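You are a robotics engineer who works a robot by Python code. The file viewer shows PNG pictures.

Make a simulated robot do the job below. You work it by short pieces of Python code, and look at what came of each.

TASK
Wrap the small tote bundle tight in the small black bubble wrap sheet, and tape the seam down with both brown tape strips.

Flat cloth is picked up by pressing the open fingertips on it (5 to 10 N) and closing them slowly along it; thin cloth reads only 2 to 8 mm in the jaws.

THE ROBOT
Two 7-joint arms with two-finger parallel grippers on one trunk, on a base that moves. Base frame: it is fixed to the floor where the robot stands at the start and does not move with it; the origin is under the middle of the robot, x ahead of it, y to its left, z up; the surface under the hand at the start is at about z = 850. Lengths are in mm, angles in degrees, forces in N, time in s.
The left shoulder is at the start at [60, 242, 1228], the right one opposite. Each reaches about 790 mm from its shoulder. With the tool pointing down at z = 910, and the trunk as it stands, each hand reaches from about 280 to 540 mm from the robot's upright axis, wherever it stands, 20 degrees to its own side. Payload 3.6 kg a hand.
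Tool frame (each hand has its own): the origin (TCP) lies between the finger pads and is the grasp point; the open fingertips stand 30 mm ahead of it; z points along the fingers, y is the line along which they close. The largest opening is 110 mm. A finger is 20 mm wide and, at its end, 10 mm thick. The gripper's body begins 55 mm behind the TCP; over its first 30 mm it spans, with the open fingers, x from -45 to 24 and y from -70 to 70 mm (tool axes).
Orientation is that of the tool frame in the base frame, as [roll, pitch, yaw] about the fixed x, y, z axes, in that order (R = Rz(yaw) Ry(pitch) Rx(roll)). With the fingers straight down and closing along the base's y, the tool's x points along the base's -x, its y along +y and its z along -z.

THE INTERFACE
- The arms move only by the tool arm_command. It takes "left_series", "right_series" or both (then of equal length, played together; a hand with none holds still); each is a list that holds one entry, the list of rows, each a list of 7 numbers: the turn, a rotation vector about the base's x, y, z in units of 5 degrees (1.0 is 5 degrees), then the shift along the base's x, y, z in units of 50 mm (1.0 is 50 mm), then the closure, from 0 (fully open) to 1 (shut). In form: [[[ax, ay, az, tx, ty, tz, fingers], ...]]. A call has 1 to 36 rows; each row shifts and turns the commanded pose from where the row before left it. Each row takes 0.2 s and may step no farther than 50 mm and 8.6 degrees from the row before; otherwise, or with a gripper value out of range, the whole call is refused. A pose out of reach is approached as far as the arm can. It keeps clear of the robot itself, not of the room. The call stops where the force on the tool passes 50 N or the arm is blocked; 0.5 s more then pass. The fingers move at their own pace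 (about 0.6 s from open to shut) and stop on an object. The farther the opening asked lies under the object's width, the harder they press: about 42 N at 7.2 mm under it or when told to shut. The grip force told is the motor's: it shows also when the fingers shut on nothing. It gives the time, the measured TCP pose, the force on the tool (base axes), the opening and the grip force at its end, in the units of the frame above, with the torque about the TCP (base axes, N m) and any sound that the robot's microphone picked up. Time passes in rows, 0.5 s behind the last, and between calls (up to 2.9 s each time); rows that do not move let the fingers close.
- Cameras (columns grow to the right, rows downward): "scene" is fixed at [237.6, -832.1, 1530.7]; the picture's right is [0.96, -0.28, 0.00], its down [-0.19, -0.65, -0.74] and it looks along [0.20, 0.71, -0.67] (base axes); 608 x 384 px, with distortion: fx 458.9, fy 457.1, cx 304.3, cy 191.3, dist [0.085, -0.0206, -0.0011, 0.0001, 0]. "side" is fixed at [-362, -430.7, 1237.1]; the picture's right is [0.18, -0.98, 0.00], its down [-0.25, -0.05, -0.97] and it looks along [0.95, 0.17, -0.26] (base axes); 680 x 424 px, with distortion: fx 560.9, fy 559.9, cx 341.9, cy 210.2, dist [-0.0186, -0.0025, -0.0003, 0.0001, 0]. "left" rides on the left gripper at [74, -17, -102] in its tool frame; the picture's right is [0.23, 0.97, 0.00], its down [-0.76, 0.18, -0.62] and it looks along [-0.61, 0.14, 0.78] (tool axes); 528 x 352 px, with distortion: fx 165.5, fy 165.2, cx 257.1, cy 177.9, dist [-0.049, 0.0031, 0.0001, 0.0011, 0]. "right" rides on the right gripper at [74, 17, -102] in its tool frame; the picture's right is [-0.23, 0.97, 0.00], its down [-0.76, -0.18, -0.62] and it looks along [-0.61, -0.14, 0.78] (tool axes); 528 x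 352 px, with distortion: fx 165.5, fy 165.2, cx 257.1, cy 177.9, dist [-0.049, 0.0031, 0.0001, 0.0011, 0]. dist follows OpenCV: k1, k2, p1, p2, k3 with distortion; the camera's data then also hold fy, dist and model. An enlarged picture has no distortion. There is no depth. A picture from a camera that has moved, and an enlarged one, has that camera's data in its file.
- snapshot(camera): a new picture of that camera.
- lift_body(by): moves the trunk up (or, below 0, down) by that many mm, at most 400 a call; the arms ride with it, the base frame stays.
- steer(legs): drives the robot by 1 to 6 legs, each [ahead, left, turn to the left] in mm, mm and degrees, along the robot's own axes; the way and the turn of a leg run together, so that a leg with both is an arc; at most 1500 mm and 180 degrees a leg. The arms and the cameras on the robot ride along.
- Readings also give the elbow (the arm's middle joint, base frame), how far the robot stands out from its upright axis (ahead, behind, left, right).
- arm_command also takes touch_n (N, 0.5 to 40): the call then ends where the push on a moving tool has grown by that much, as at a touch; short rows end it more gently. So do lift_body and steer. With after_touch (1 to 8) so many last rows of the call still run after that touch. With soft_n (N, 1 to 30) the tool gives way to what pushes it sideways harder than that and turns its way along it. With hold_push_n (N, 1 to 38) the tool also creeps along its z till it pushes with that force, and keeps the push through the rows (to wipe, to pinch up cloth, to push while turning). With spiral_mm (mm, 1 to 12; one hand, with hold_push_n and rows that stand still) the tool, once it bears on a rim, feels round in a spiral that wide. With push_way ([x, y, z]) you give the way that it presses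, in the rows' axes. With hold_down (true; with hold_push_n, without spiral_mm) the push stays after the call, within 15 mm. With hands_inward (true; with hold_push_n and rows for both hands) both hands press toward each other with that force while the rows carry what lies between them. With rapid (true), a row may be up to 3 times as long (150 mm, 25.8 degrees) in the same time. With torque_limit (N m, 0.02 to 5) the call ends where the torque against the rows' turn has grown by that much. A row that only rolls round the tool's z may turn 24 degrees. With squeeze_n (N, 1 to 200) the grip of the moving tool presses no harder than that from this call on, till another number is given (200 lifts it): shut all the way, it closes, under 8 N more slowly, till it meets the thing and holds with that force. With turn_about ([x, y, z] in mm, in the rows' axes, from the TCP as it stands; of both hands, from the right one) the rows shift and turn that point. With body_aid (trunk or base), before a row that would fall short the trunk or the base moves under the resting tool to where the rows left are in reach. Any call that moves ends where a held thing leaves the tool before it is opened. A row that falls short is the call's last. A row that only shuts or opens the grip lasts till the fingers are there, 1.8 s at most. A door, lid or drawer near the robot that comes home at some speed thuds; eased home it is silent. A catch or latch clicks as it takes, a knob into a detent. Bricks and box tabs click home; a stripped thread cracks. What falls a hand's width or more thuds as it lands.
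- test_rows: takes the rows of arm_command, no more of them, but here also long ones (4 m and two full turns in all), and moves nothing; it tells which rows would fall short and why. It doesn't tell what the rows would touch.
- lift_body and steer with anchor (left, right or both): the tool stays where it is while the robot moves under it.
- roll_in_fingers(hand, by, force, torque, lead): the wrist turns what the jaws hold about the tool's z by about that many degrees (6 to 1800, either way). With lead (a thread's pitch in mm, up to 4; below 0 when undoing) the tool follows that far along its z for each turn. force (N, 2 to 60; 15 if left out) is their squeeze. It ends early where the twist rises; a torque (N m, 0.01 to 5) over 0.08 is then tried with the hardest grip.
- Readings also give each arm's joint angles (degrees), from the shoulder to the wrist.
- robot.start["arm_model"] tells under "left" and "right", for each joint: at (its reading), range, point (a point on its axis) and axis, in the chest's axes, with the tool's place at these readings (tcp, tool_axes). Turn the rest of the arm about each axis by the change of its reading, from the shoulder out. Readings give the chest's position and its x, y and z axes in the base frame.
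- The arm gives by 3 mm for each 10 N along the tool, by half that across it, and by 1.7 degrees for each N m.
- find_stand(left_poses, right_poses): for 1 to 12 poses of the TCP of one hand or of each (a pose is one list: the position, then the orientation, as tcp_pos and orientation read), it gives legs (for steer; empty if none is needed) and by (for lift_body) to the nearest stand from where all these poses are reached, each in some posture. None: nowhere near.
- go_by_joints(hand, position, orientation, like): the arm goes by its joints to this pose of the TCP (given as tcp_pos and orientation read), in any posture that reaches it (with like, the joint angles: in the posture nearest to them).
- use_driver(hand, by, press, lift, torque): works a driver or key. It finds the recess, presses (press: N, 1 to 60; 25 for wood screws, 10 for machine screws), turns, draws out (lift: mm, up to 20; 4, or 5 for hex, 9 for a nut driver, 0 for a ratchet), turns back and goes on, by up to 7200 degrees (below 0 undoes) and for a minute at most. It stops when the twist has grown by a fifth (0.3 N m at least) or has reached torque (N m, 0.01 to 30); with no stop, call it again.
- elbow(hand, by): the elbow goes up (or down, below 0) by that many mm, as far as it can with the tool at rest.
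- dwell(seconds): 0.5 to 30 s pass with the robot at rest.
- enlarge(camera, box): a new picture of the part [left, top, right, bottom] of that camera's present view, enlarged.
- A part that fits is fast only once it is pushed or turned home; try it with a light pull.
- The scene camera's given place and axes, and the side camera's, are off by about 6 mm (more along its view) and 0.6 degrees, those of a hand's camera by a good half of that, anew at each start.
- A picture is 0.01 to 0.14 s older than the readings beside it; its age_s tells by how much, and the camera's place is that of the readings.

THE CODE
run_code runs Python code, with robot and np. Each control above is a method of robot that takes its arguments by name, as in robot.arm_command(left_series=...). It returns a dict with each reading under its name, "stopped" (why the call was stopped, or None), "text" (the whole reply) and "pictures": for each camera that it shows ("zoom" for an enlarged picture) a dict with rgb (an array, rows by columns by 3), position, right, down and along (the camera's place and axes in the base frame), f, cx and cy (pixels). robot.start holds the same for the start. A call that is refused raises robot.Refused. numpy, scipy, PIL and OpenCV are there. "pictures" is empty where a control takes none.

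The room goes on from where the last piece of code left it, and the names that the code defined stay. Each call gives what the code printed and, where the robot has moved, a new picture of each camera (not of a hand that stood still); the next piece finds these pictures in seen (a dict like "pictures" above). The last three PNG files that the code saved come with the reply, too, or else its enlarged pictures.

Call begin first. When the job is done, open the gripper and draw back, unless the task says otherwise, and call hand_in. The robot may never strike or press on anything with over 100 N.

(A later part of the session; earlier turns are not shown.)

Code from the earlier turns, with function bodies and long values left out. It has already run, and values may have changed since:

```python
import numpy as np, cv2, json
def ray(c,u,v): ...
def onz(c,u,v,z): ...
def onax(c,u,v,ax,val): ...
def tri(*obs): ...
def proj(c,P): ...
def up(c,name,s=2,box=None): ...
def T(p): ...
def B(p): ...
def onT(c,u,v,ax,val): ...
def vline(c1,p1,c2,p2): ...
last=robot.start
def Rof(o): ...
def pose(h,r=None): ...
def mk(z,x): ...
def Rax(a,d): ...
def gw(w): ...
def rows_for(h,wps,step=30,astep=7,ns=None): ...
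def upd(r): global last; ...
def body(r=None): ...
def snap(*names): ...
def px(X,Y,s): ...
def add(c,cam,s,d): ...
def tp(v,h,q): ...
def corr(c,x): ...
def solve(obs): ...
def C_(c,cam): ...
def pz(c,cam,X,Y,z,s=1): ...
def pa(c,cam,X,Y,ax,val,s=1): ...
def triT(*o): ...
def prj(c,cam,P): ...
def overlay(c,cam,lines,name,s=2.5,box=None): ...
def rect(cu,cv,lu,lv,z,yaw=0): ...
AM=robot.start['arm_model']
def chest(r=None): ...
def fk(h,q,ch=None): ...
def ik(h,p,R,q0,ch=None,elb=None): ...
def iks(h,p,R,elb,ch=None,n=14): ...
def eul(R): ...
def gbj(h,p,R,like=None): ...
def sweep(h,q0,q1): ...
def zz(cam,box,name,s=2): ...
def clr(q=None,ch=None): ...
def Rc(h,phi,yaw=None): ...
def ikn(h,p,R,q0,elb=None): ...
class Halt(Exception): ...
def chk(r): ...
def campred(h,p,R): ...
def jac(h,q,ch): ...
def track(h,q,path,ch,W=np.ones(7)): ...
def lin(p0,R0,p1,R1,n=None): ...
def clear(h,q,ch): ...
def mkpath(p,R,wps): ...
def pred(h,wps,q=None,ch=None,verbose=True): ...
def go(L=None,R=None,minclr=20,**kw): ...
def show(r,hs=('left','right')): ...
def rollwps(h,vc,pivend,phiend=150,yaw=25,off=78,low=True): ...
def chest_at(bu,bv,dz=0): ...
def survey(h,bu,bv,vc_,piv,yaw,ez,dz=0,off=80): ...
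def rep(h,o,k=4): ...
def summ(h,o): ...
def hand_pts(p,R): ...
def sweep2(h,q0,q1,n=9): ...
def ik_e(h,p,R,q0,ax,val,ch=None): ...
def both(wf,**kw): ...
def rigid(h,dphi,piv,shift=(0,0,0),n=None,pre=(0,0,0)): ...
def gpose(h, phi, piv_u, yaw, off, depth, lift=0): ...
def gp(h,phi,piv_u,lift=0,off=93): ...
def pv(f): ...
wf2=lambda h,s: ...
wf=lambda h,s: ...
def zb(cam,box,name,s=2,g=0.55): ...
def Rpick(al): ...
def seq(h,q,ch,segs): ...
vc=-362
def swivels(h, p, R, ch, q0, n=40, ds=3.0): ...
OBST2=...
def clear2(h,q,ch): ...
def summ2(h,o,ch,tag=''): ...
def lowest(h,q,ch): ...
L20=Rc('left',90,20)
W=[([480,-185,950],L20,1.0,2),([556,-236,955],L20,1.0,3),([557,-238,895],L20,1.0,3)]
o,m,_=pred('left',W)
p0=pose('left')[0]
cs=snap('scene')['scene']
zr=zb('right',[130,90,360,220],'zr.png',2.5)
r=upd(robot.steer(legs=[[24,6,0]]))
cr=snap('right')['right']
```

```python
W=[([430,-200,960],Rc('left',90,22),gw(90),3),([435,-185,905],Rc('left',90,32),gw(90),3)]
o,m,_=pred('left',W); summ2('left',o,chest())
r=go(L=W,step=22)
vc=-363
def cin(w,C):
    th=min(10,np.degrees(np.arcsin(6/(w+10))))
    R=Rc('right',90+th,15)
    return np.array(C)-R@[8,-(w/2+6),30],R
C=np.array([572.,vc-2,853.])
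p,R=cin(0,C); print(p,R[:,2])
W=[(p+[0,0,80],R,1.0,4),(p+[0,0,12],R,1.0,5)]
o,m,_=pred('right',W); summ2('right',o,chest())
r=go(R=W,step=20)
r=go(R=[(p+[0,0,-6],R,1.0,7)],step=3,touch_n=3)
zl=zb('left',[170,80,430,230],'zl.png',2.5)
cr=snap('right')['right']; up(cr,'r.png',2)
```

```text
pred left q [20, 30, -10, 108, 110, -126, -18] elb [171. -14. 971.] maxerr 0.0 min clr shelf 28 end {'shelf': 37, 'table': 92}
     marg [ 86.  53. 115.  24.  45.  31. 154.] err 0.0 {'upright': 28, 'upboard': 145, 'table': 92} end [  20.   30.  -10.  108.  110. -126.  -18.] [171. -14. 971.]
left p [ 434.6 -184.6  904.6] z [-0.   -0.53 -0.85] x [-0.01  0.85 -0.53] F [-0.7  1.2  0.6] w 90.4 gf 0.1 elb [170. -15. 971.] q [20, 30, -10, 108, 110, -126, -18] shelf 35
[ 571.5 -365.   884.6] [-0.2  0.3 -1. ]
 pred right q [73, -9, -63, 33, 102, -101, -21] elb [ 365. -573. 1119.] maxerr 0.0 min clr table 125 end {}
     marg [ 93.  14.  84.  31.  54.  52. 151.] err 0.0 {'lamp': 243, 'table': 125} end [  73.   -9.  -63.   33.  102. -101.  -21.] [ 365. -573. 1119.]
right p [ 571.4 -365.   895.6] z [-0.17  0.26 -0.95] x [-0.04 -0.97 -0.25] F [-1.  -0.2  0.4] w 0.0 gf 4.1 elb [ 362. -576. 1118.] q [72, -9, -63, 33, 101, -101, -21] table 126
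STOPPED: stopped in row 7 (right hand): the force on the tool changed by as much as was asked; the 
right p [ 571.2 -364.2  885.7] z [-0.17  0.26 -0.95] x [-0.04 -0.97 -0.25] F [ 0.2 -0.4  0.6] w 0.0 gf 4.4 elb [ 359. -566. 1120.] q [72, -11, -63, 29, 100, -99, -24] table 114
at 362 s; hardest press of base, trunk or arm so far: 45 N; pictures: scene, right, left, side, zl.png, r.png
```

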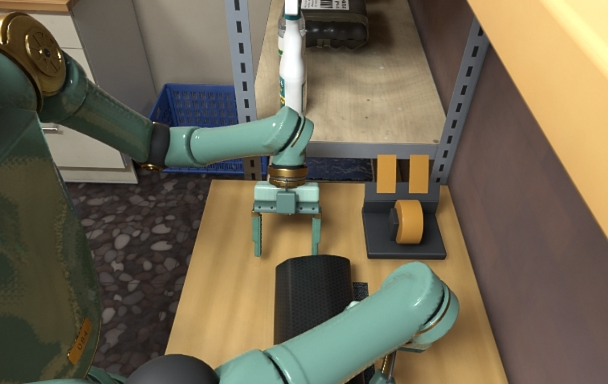

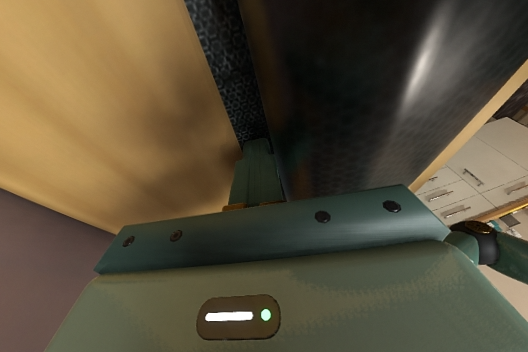

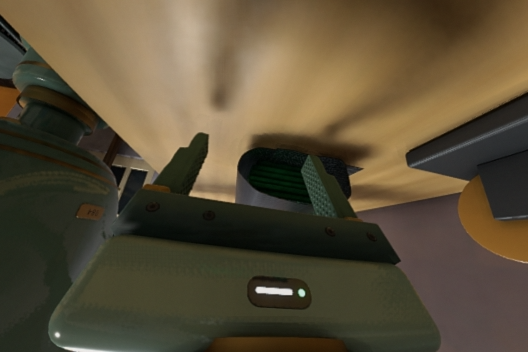

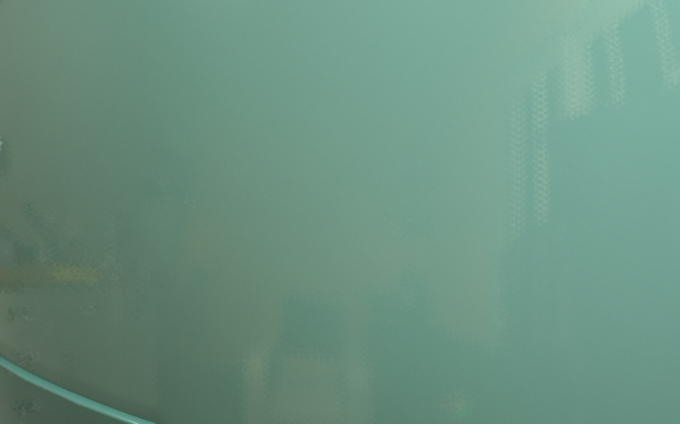

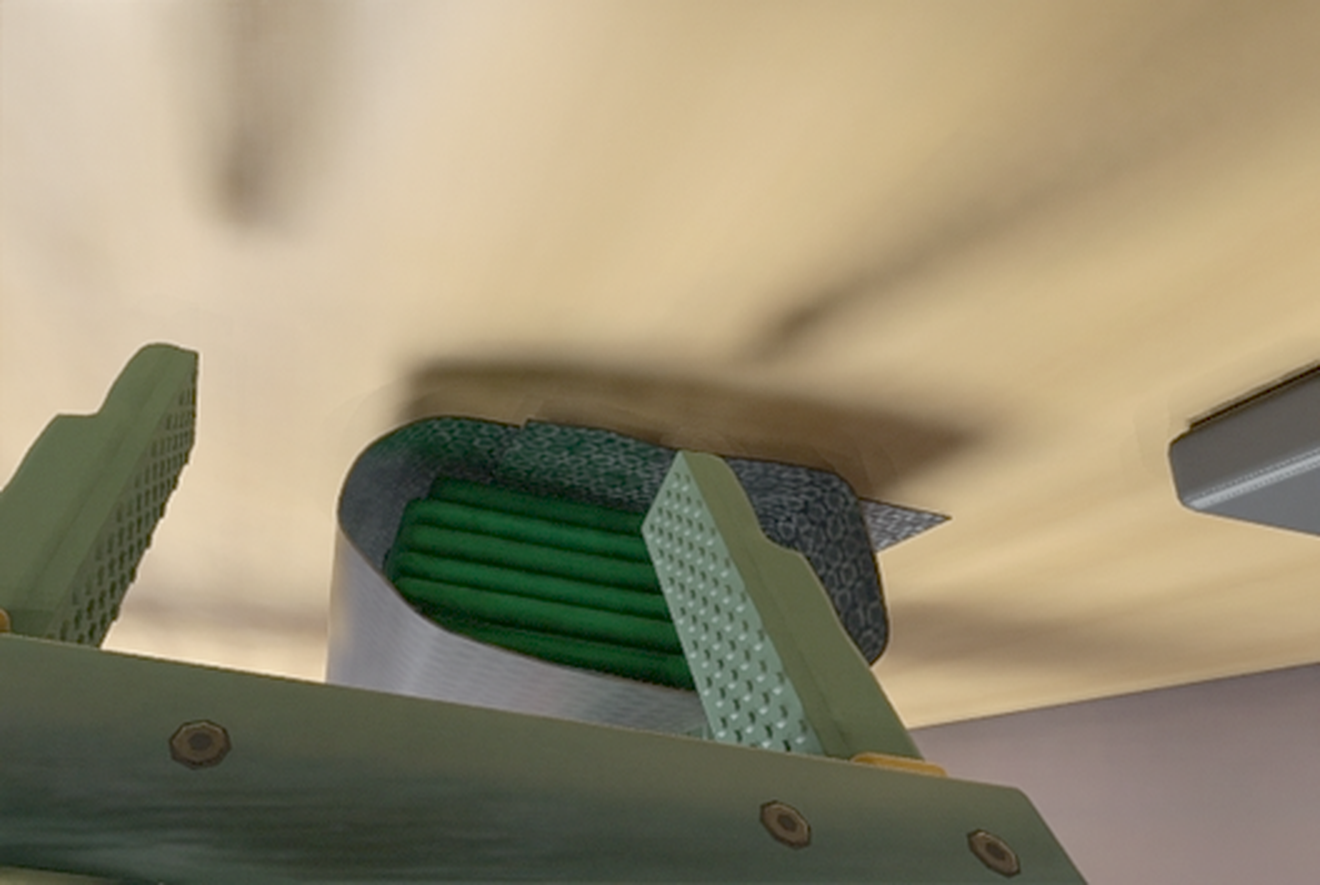

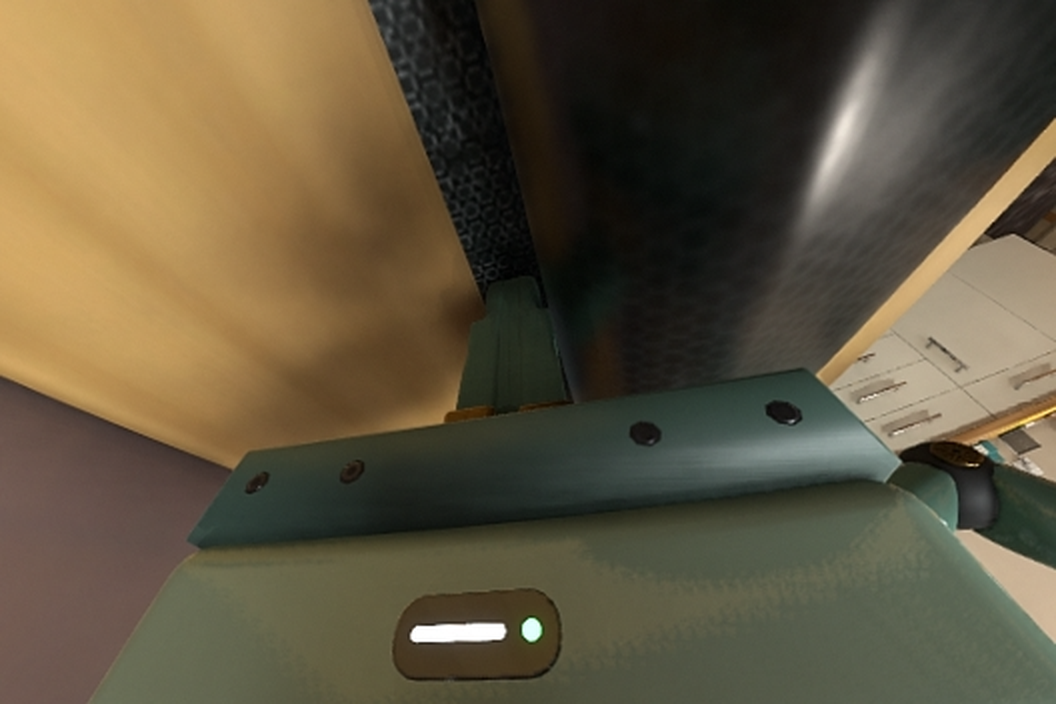

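```python
r=go(R=[(None,None,None,4)],hold_push_n=9,push_way=[0,0,-1])
p,R=pose('right'); C=p+R@[8,-6,30]; print('C',C)
def cinch(ws,push=9):
    W=[]
    for w in ws:
        p,R=cin(w,C); W.append((p,R,gw(w),1))
    W.append((None,None,None,2))
    return go(R=W,step=30,hold_push_n=push,push_way=[0,0,-1])
r=cinch(np.arange(4,37,4))
print(r['right_moment'])
zl=zb('left',[170,80,430,230],'zl.png',2.5)
cr=snap('right')['right']; up(cr,'r.png',2)
```

```text
right p [ 571.1 -364.6  884.7] z [-0.17  0.26 -0.95] x [-0.04 -0.97 -0.25] F [-1.4  0.5  8.1] w 0.0 gf 4.0 elb [ 363. -566. 1120.] q [72, -11, -63, 28, 100, -99, -24] table 113
C [ 571.7 -364.6  853.1]
right p [ 552.9 -365.   886.5] z [-0.12  0.27 -0.96] x [-0.04 -0.96 -0.27] F [1.  0.2 9.5] w 35.8 gf 0.1 elb [ 357. -606. 1091.] q [68, -3, -65, 49, 98, -100, -14] table 116
[-0.06, -0.25, -0.01]
at 366 s; hardest press of base, trunk or arm so far: 45 N; pictures: scene, right, side, zl.png, r.png
```

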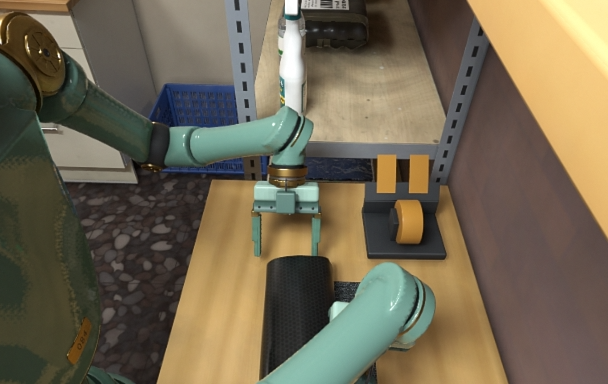

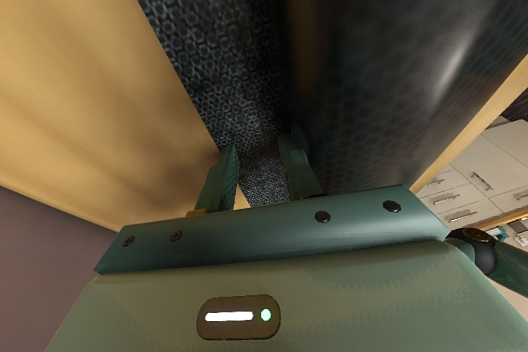

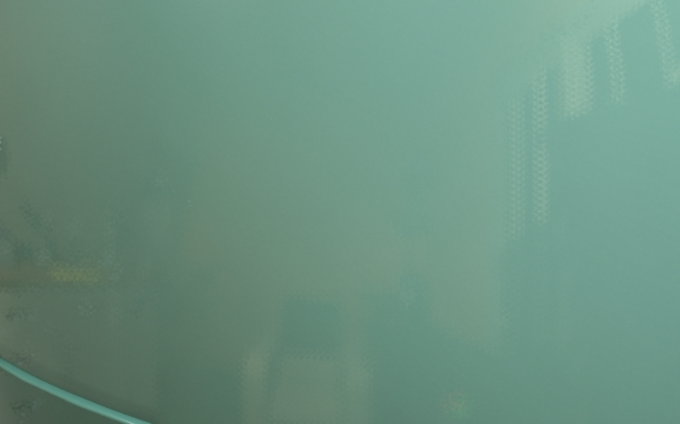

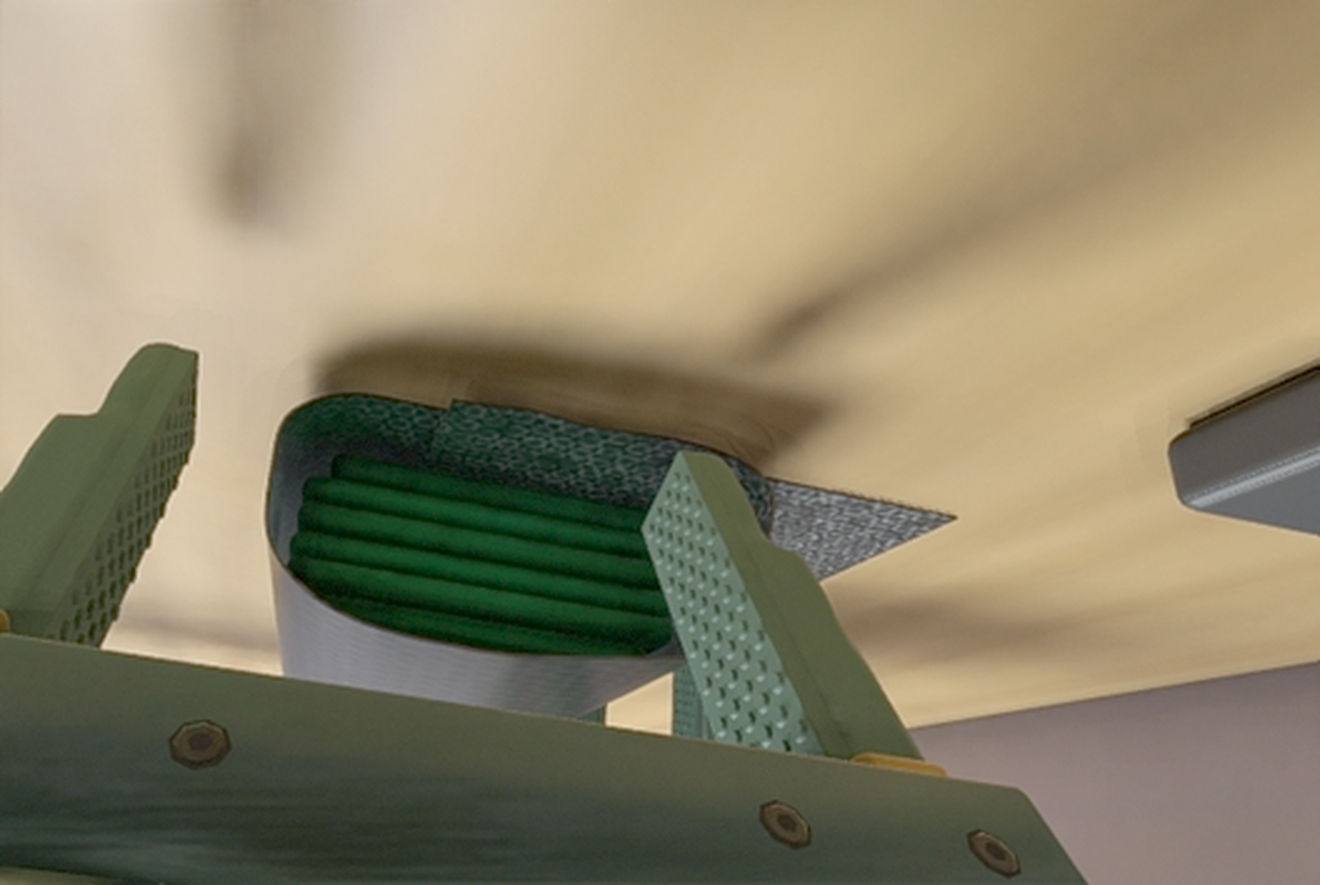

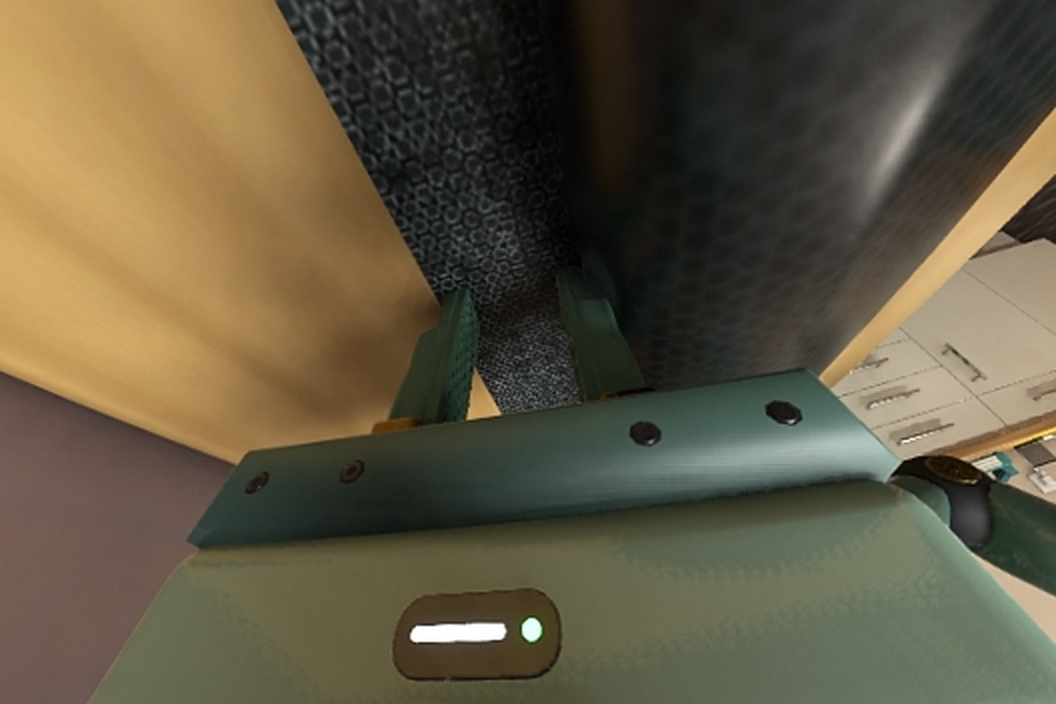

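```python
r=go(L=[(None,None,0.0,2)],quiet=True)
r=cinch(np.arange(40,65,4))
print(r['right_moment'])
zl=zb('left',[170,80,430,230],'zl.png',2.5)
cr=snap('right')['right']; up(cr,'r.png',2)
```

```text
right p [ 536.2 -363.6  886.2] z [-0.08  0.25 -0.96] x [-0.02 -0.97 -0.25] F [ 1.9 -0.2  8.6] w 62.7 gf 0.0 elb [ 354. -625. 1078.] q [66, 0, -67, 59, 96, -100, -8] table 117
[0.0, 0.01, -0.01]
at 369 s; hardest press of base, trunk or arm so far: 45 N; pictures: scene, right, left, side, zl.png, r.png
```

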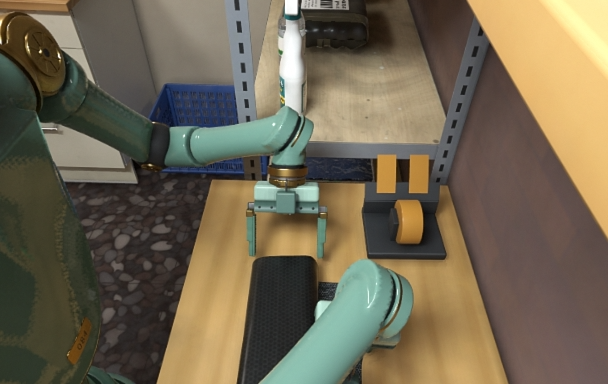

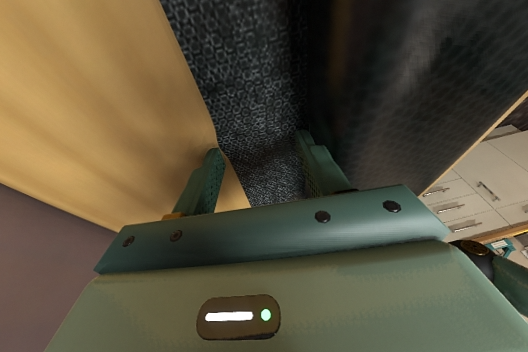

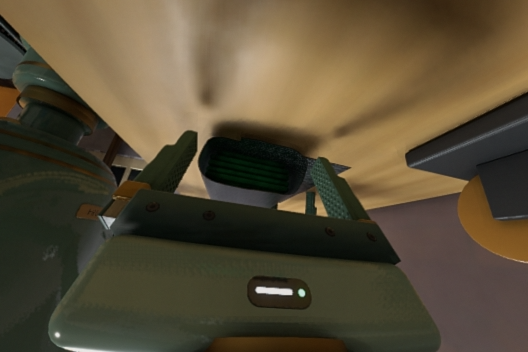

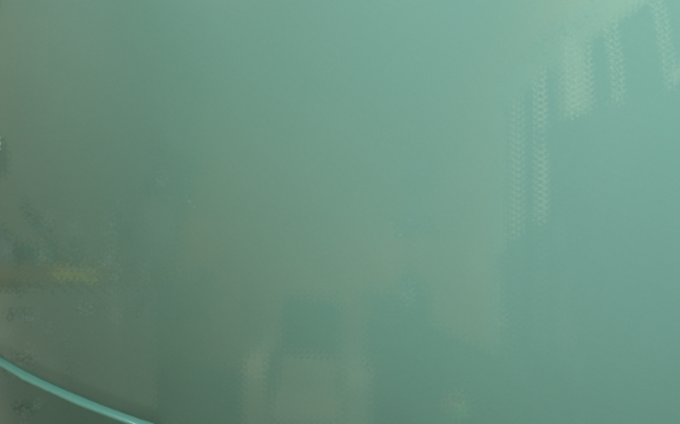

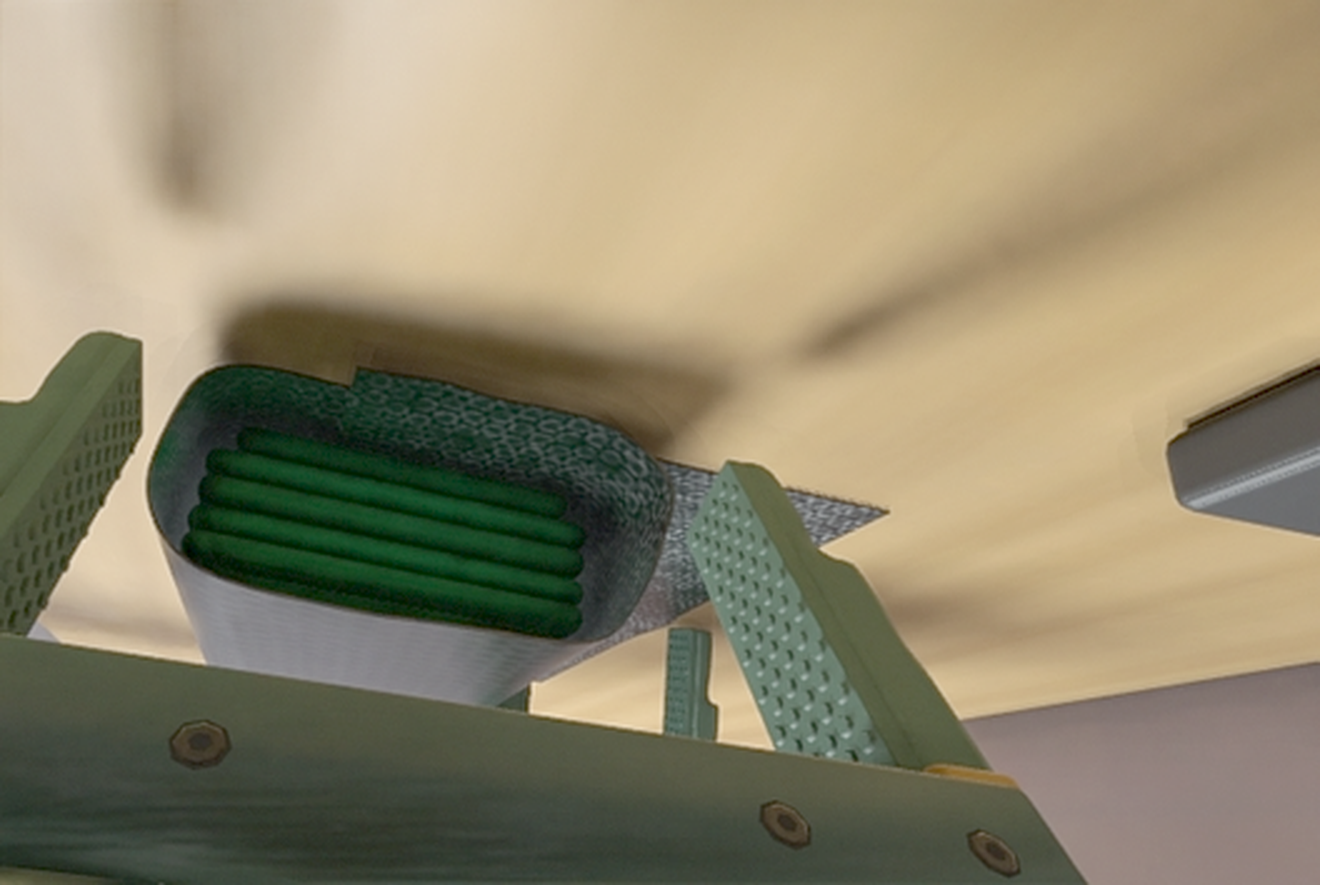

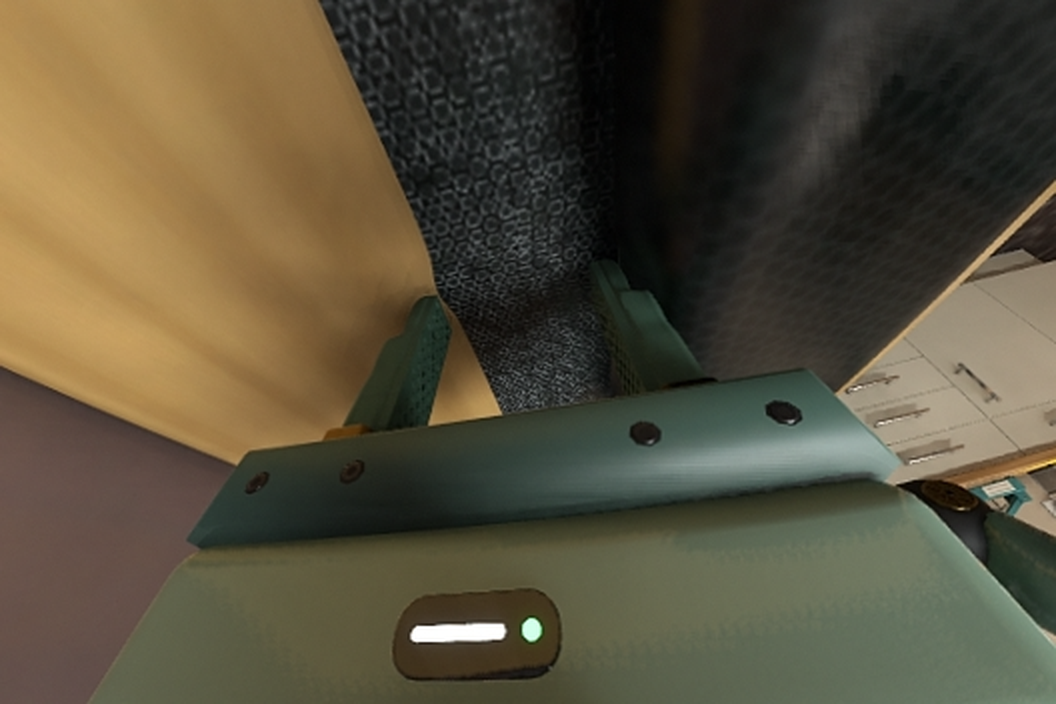

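```python
print('L bundle bottom corners', pz(zl,'left',238,432,856,2.5), pz(zl,'left',567,503,858,2.5),'tip',pz(zl,'left',357,368,856,2.5),'corner',pz(zl,'left',889,512,852,2.5))
for p in [(238,435),(567,505),(205,460),(585,535),(182,545),(582,620)]:
    print(p, pa(zl,'left',*p,1,-255,2.5).round(0))
for p in [(150,480),(185,555),(330,600),(600,640),(655,570),(673,490),(620,430),(230,366)]:
    print(p, pa(zl,'left',*p,1,-226,2.5).round(0))
for p in [(320,0),(400,180),(435,290),(465,340),(500,412)]: print('flap edge',pz(cr,'right',*p,852,2))
zr=zb('right',[180,100,360,220],'zr.png',2.5)
zs=zb('scene',[200,230,420,384],'zs.png',2.0,g=0.6)
r=upd(robot.dwell(seconds=0.5)); show(r); print(r['right_moment'])
```

```text
L bundle bottom corners [ 389.6 -252.1  856. ] [ 479.6 -251.7  858. ] tip [ 416.4 -210.6  856. ] corner [ 563.  -231.4  852. ]
(238, 435) [ 389. -255.  855.]
(567, 505) [ 481. -255.  857.]
(205, 460) [ 383. -255.  864.]
(585, 535) [ 487. -255.  865.]
(182, 545) [ 382. -255.  888.]
(582, 620) [ 487. -255.  889.]
(150, 480) [ 377. -226.  884.]
(185, 555) [ 388. -226.  899.]
(330, 600) [ 419. -226.  904.]
(600, 640) [ 481. -226.  902.]
(655, 570) [ 494. -226.  883.]
(673, 490) [ 498. -226.  861.]
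(620, 430) [ 483. -226.  848.]
(230, 366) [ 388. -226.  853.]
flap edge [ 554.2 -455.4  852. ]
flap edge [ 555.1 -412.5  852. ]
flap edge [ 562.  -366.8  852. ]
flap edge [ 560.5 -331.7  852. ]
flap edge [ 562.3 -250.6  852. ]
left p [ 435.1 -185.2  904.6] z [ 0.   -0.53 -0.85] x [-0.01  0.85 -0.53] F [-0.1 -0.4 -0.3] w 110.1 gf 0.0 elb [171. -14. 973.] q [20, 30, -10, 108, 110, -126, -17] shelf 36
right p [ 536.2 -363.6  886.1] z [-0.08  0.25 -0.96] x [-0.02 -0.97 -0.25] F [ 1.1 -0.1  9.9] w 62.7 gf 0.0 elb [ 354. -625. 1078.] q [66, 0, -67, 59, 96, -100, -8] table 117
[-0.05, -0.03, 0.02]
at 369 s; hardest press of base, trunk or arm so far: 45 N; pictures: scene, side, zr.png, zs.png
```

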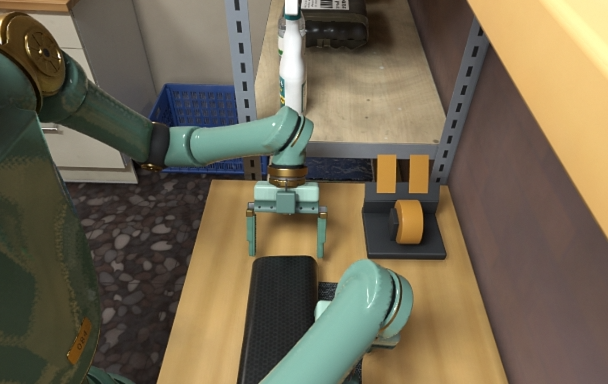

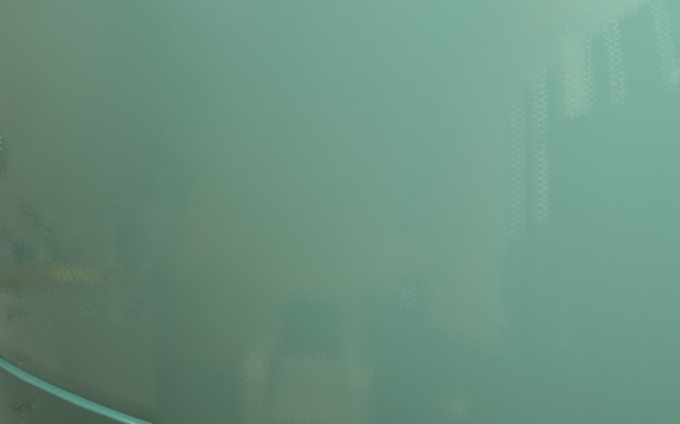

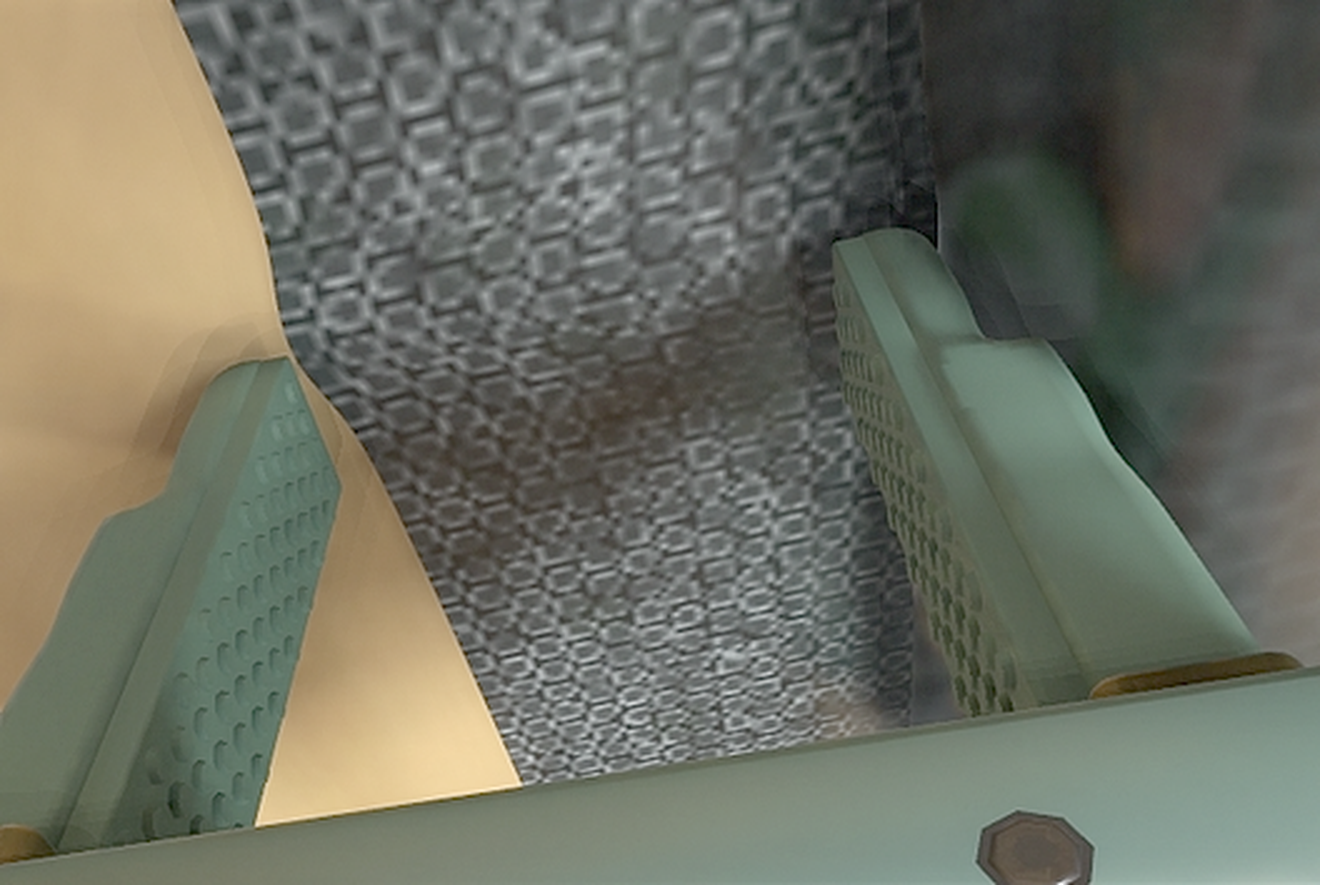

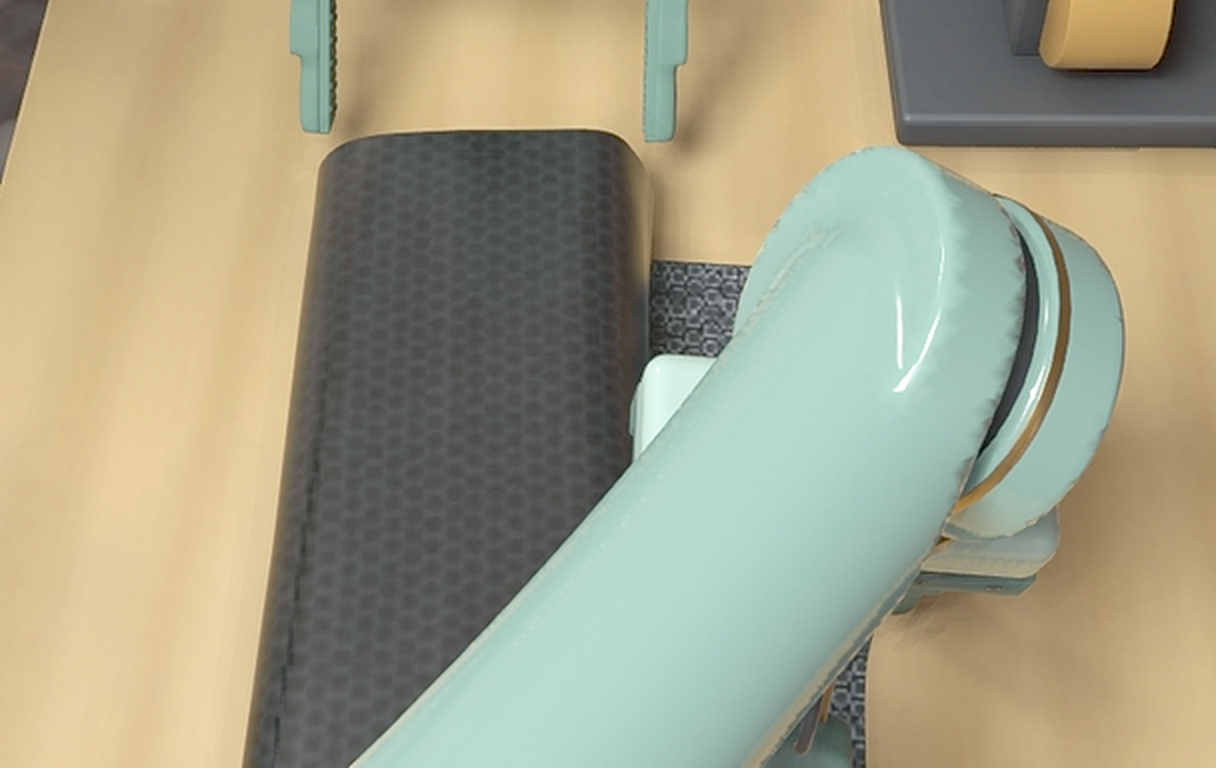

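```python
def cin(w,C):
    th=min(15,np.degrees(np.arcsin(14/(w+10))))
    R=Rc('right',90+th,15)
    return np.array(C)-R@[8,-(w/2+6),30],R
p0,R0=pose('right')
C=np.array([545.,-365,853.])
p,R=cin(24,C); print(p)
W=[(p0+[4,0,10],None,gw(55),3),(p+[0,0,14],R,gw(24),5),(None,None,None,2)]
o,m,_=pred('right',W); summ2('right',o,chest())
r=go(R=W,step=10)
zl=zb('left',[170,80,430,230],'zl.png',2.5)
cr=snap('right')['right']; up(cr,'r.png',2)
```

```text
[ 535.6 -365.   887.6]
 pred right q [70, -4, -64, 46, 108, -108, -9] elb [ 361. -598. 1101.] maxerr 0.0 min clr table 126 end {}
     marg [100.  19.  81.  44.  56.  56. 163.] err 0.0 {'lamp': 280, 'table': 126} end [  70.   -4.  -64.   46.  108. -108.   -9.] [ 361. -598. 1101.]
right p [ 535.2 -366.7  897.5] z [-0.25  0.26 -0.93] x [-0.07 -0.97 -0.25] F [-0.4 -0.2 -0.5] w 23.5 gf 0.1 elb [ 361. -604. 1097.] q [69, -4, -64, 46, 107, -108, -9] table 122
at 372 s; hardest press of base, trunk or arm so far: 45 N; pictures: scene, right, side, zl.png, r.png
```

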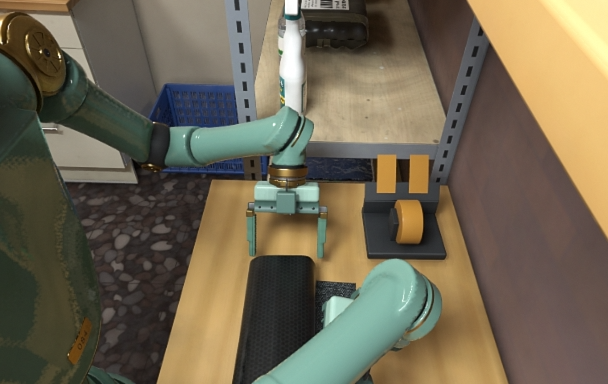

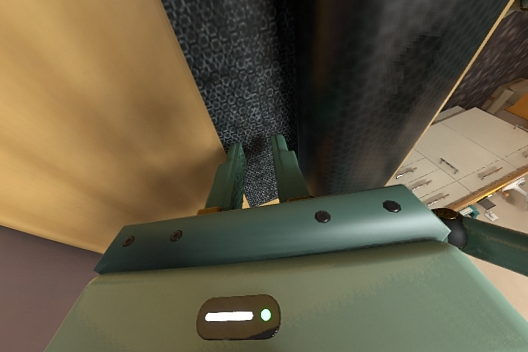

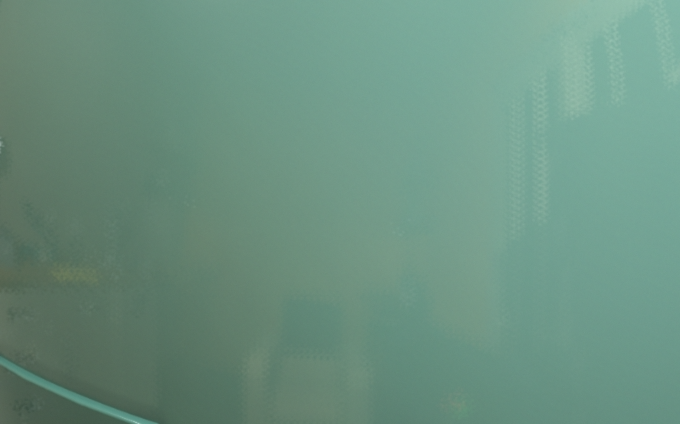

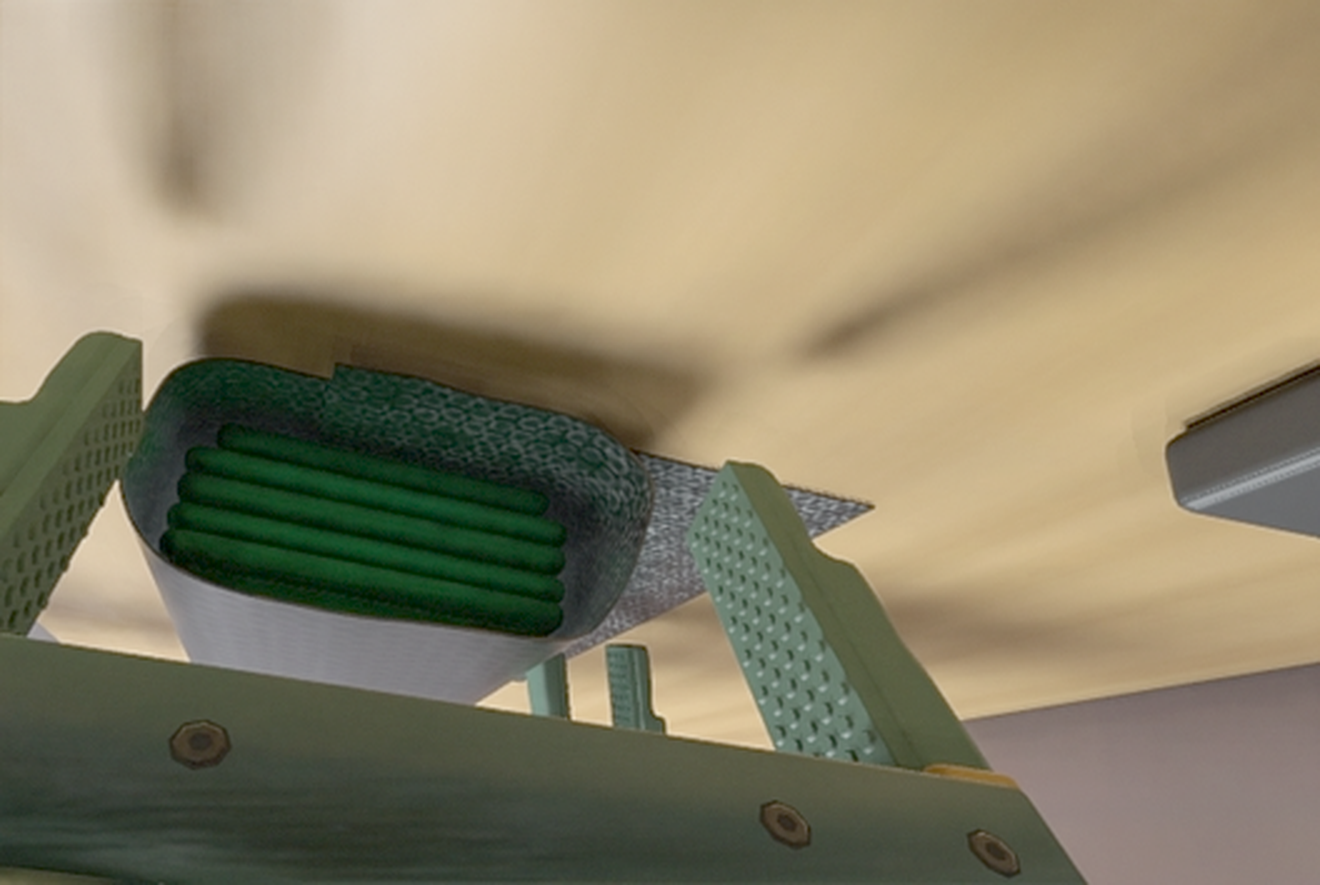

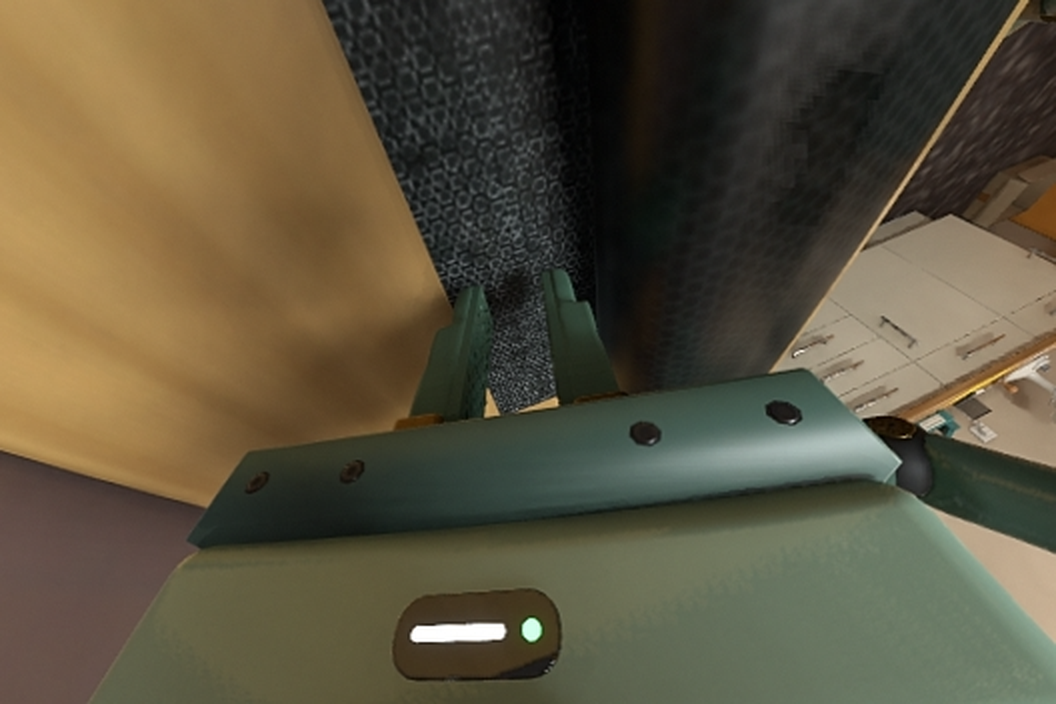

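```python
for p in [(325,0),(400,180),(450,305)]: print('flap edge',pz(cr,'right',*p,852,2))
C=np.array([535.,-365,853.]); p,R=cin(24,C)
r=go(R=[(p+[0,0,9],R,gw(24),2)],step=10,quiet=True)
r=go(R=[(p+[0,0,-5],R,gw(24),6)],step=3,touch_n=3)
p0=pose('right')[0]
r=go(R=[(None,None,None,3),(p0+[22,0,0],R,gw(24),8),(None,None,None,1)],step=3,hold_push_n=7,push_way=[0,0,-1])
r=go(R=[(None,None,None,3)],hold_push_n=14,push_way=[0,0,-1])
p,R=pose('right'); C=p+R@[8,-18,30]; print('C',C)
r=cinch(np.arange(28,57,4),14)
print(r['right_moment'])
zl=zb('left',[170,80,430,230],'zl.png',2.5)
cr=snap('right')['right']; up(cr,'r.png',2)
```

```text
flap edge [ 547.6 -460.1  852. ]
flap edge [ 549.9 -414.7  852. ]
flap edge [ 554.2 -355.5  852. ]
STOPPED: stopped in row 6 (right hand): the force on the tool changed by as much as was asked; the 
right p [ 525.7 -363.5  888. ] z [-0.24  0.26 -0.94] x [-0.06 -0.97 -0.25] F [ 0.6 -0.   2. ] w 23.5 gf 0.0 elb [ 358. -606. 1086.] q [67, -3, -65, 50, 106, -107, -8] table 114
right p [ 545.7 -362.9  888. ] z [-0.25  0.26 -0.93] x [-0.07 -0.97 -0.25] F [-0.8 -0.7  6.5] w 23.2 gf 0.1 elb [ 364. -579. 1107.] q [70, -8, -63, 36, 105, -106, -16] table 113
right p [ 546.1 -363.   887.7] z [-0.25  0.26 -0.93] x [-0.07 -0.97 -0.25] F [-3.1 -0.5 14.1] w 22.9 gf 0.1 elb [ 361. -576. 1107.] q [70, -9, -63, 35, 105, -106, -17] table 114
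C [ 555.5 -362.8  853.1]
right p [ 531.6 -363.7  889.9] z [-0.2   0.26 -0.95] x [-0.05 -0.97 -0.25] F [ 2.1  0.7 13.9] w 54.3 gf 0.0 elb [ 358. -607. 1087.] q [67, -3, -65, 51, 103, -105, -8] table 119
[-0.04, -0.25, 0.02]
at 380 s; hardest press of base, trunk or arm so far: 45 N; pictures: scene, right, side, zl.png, r.png
```

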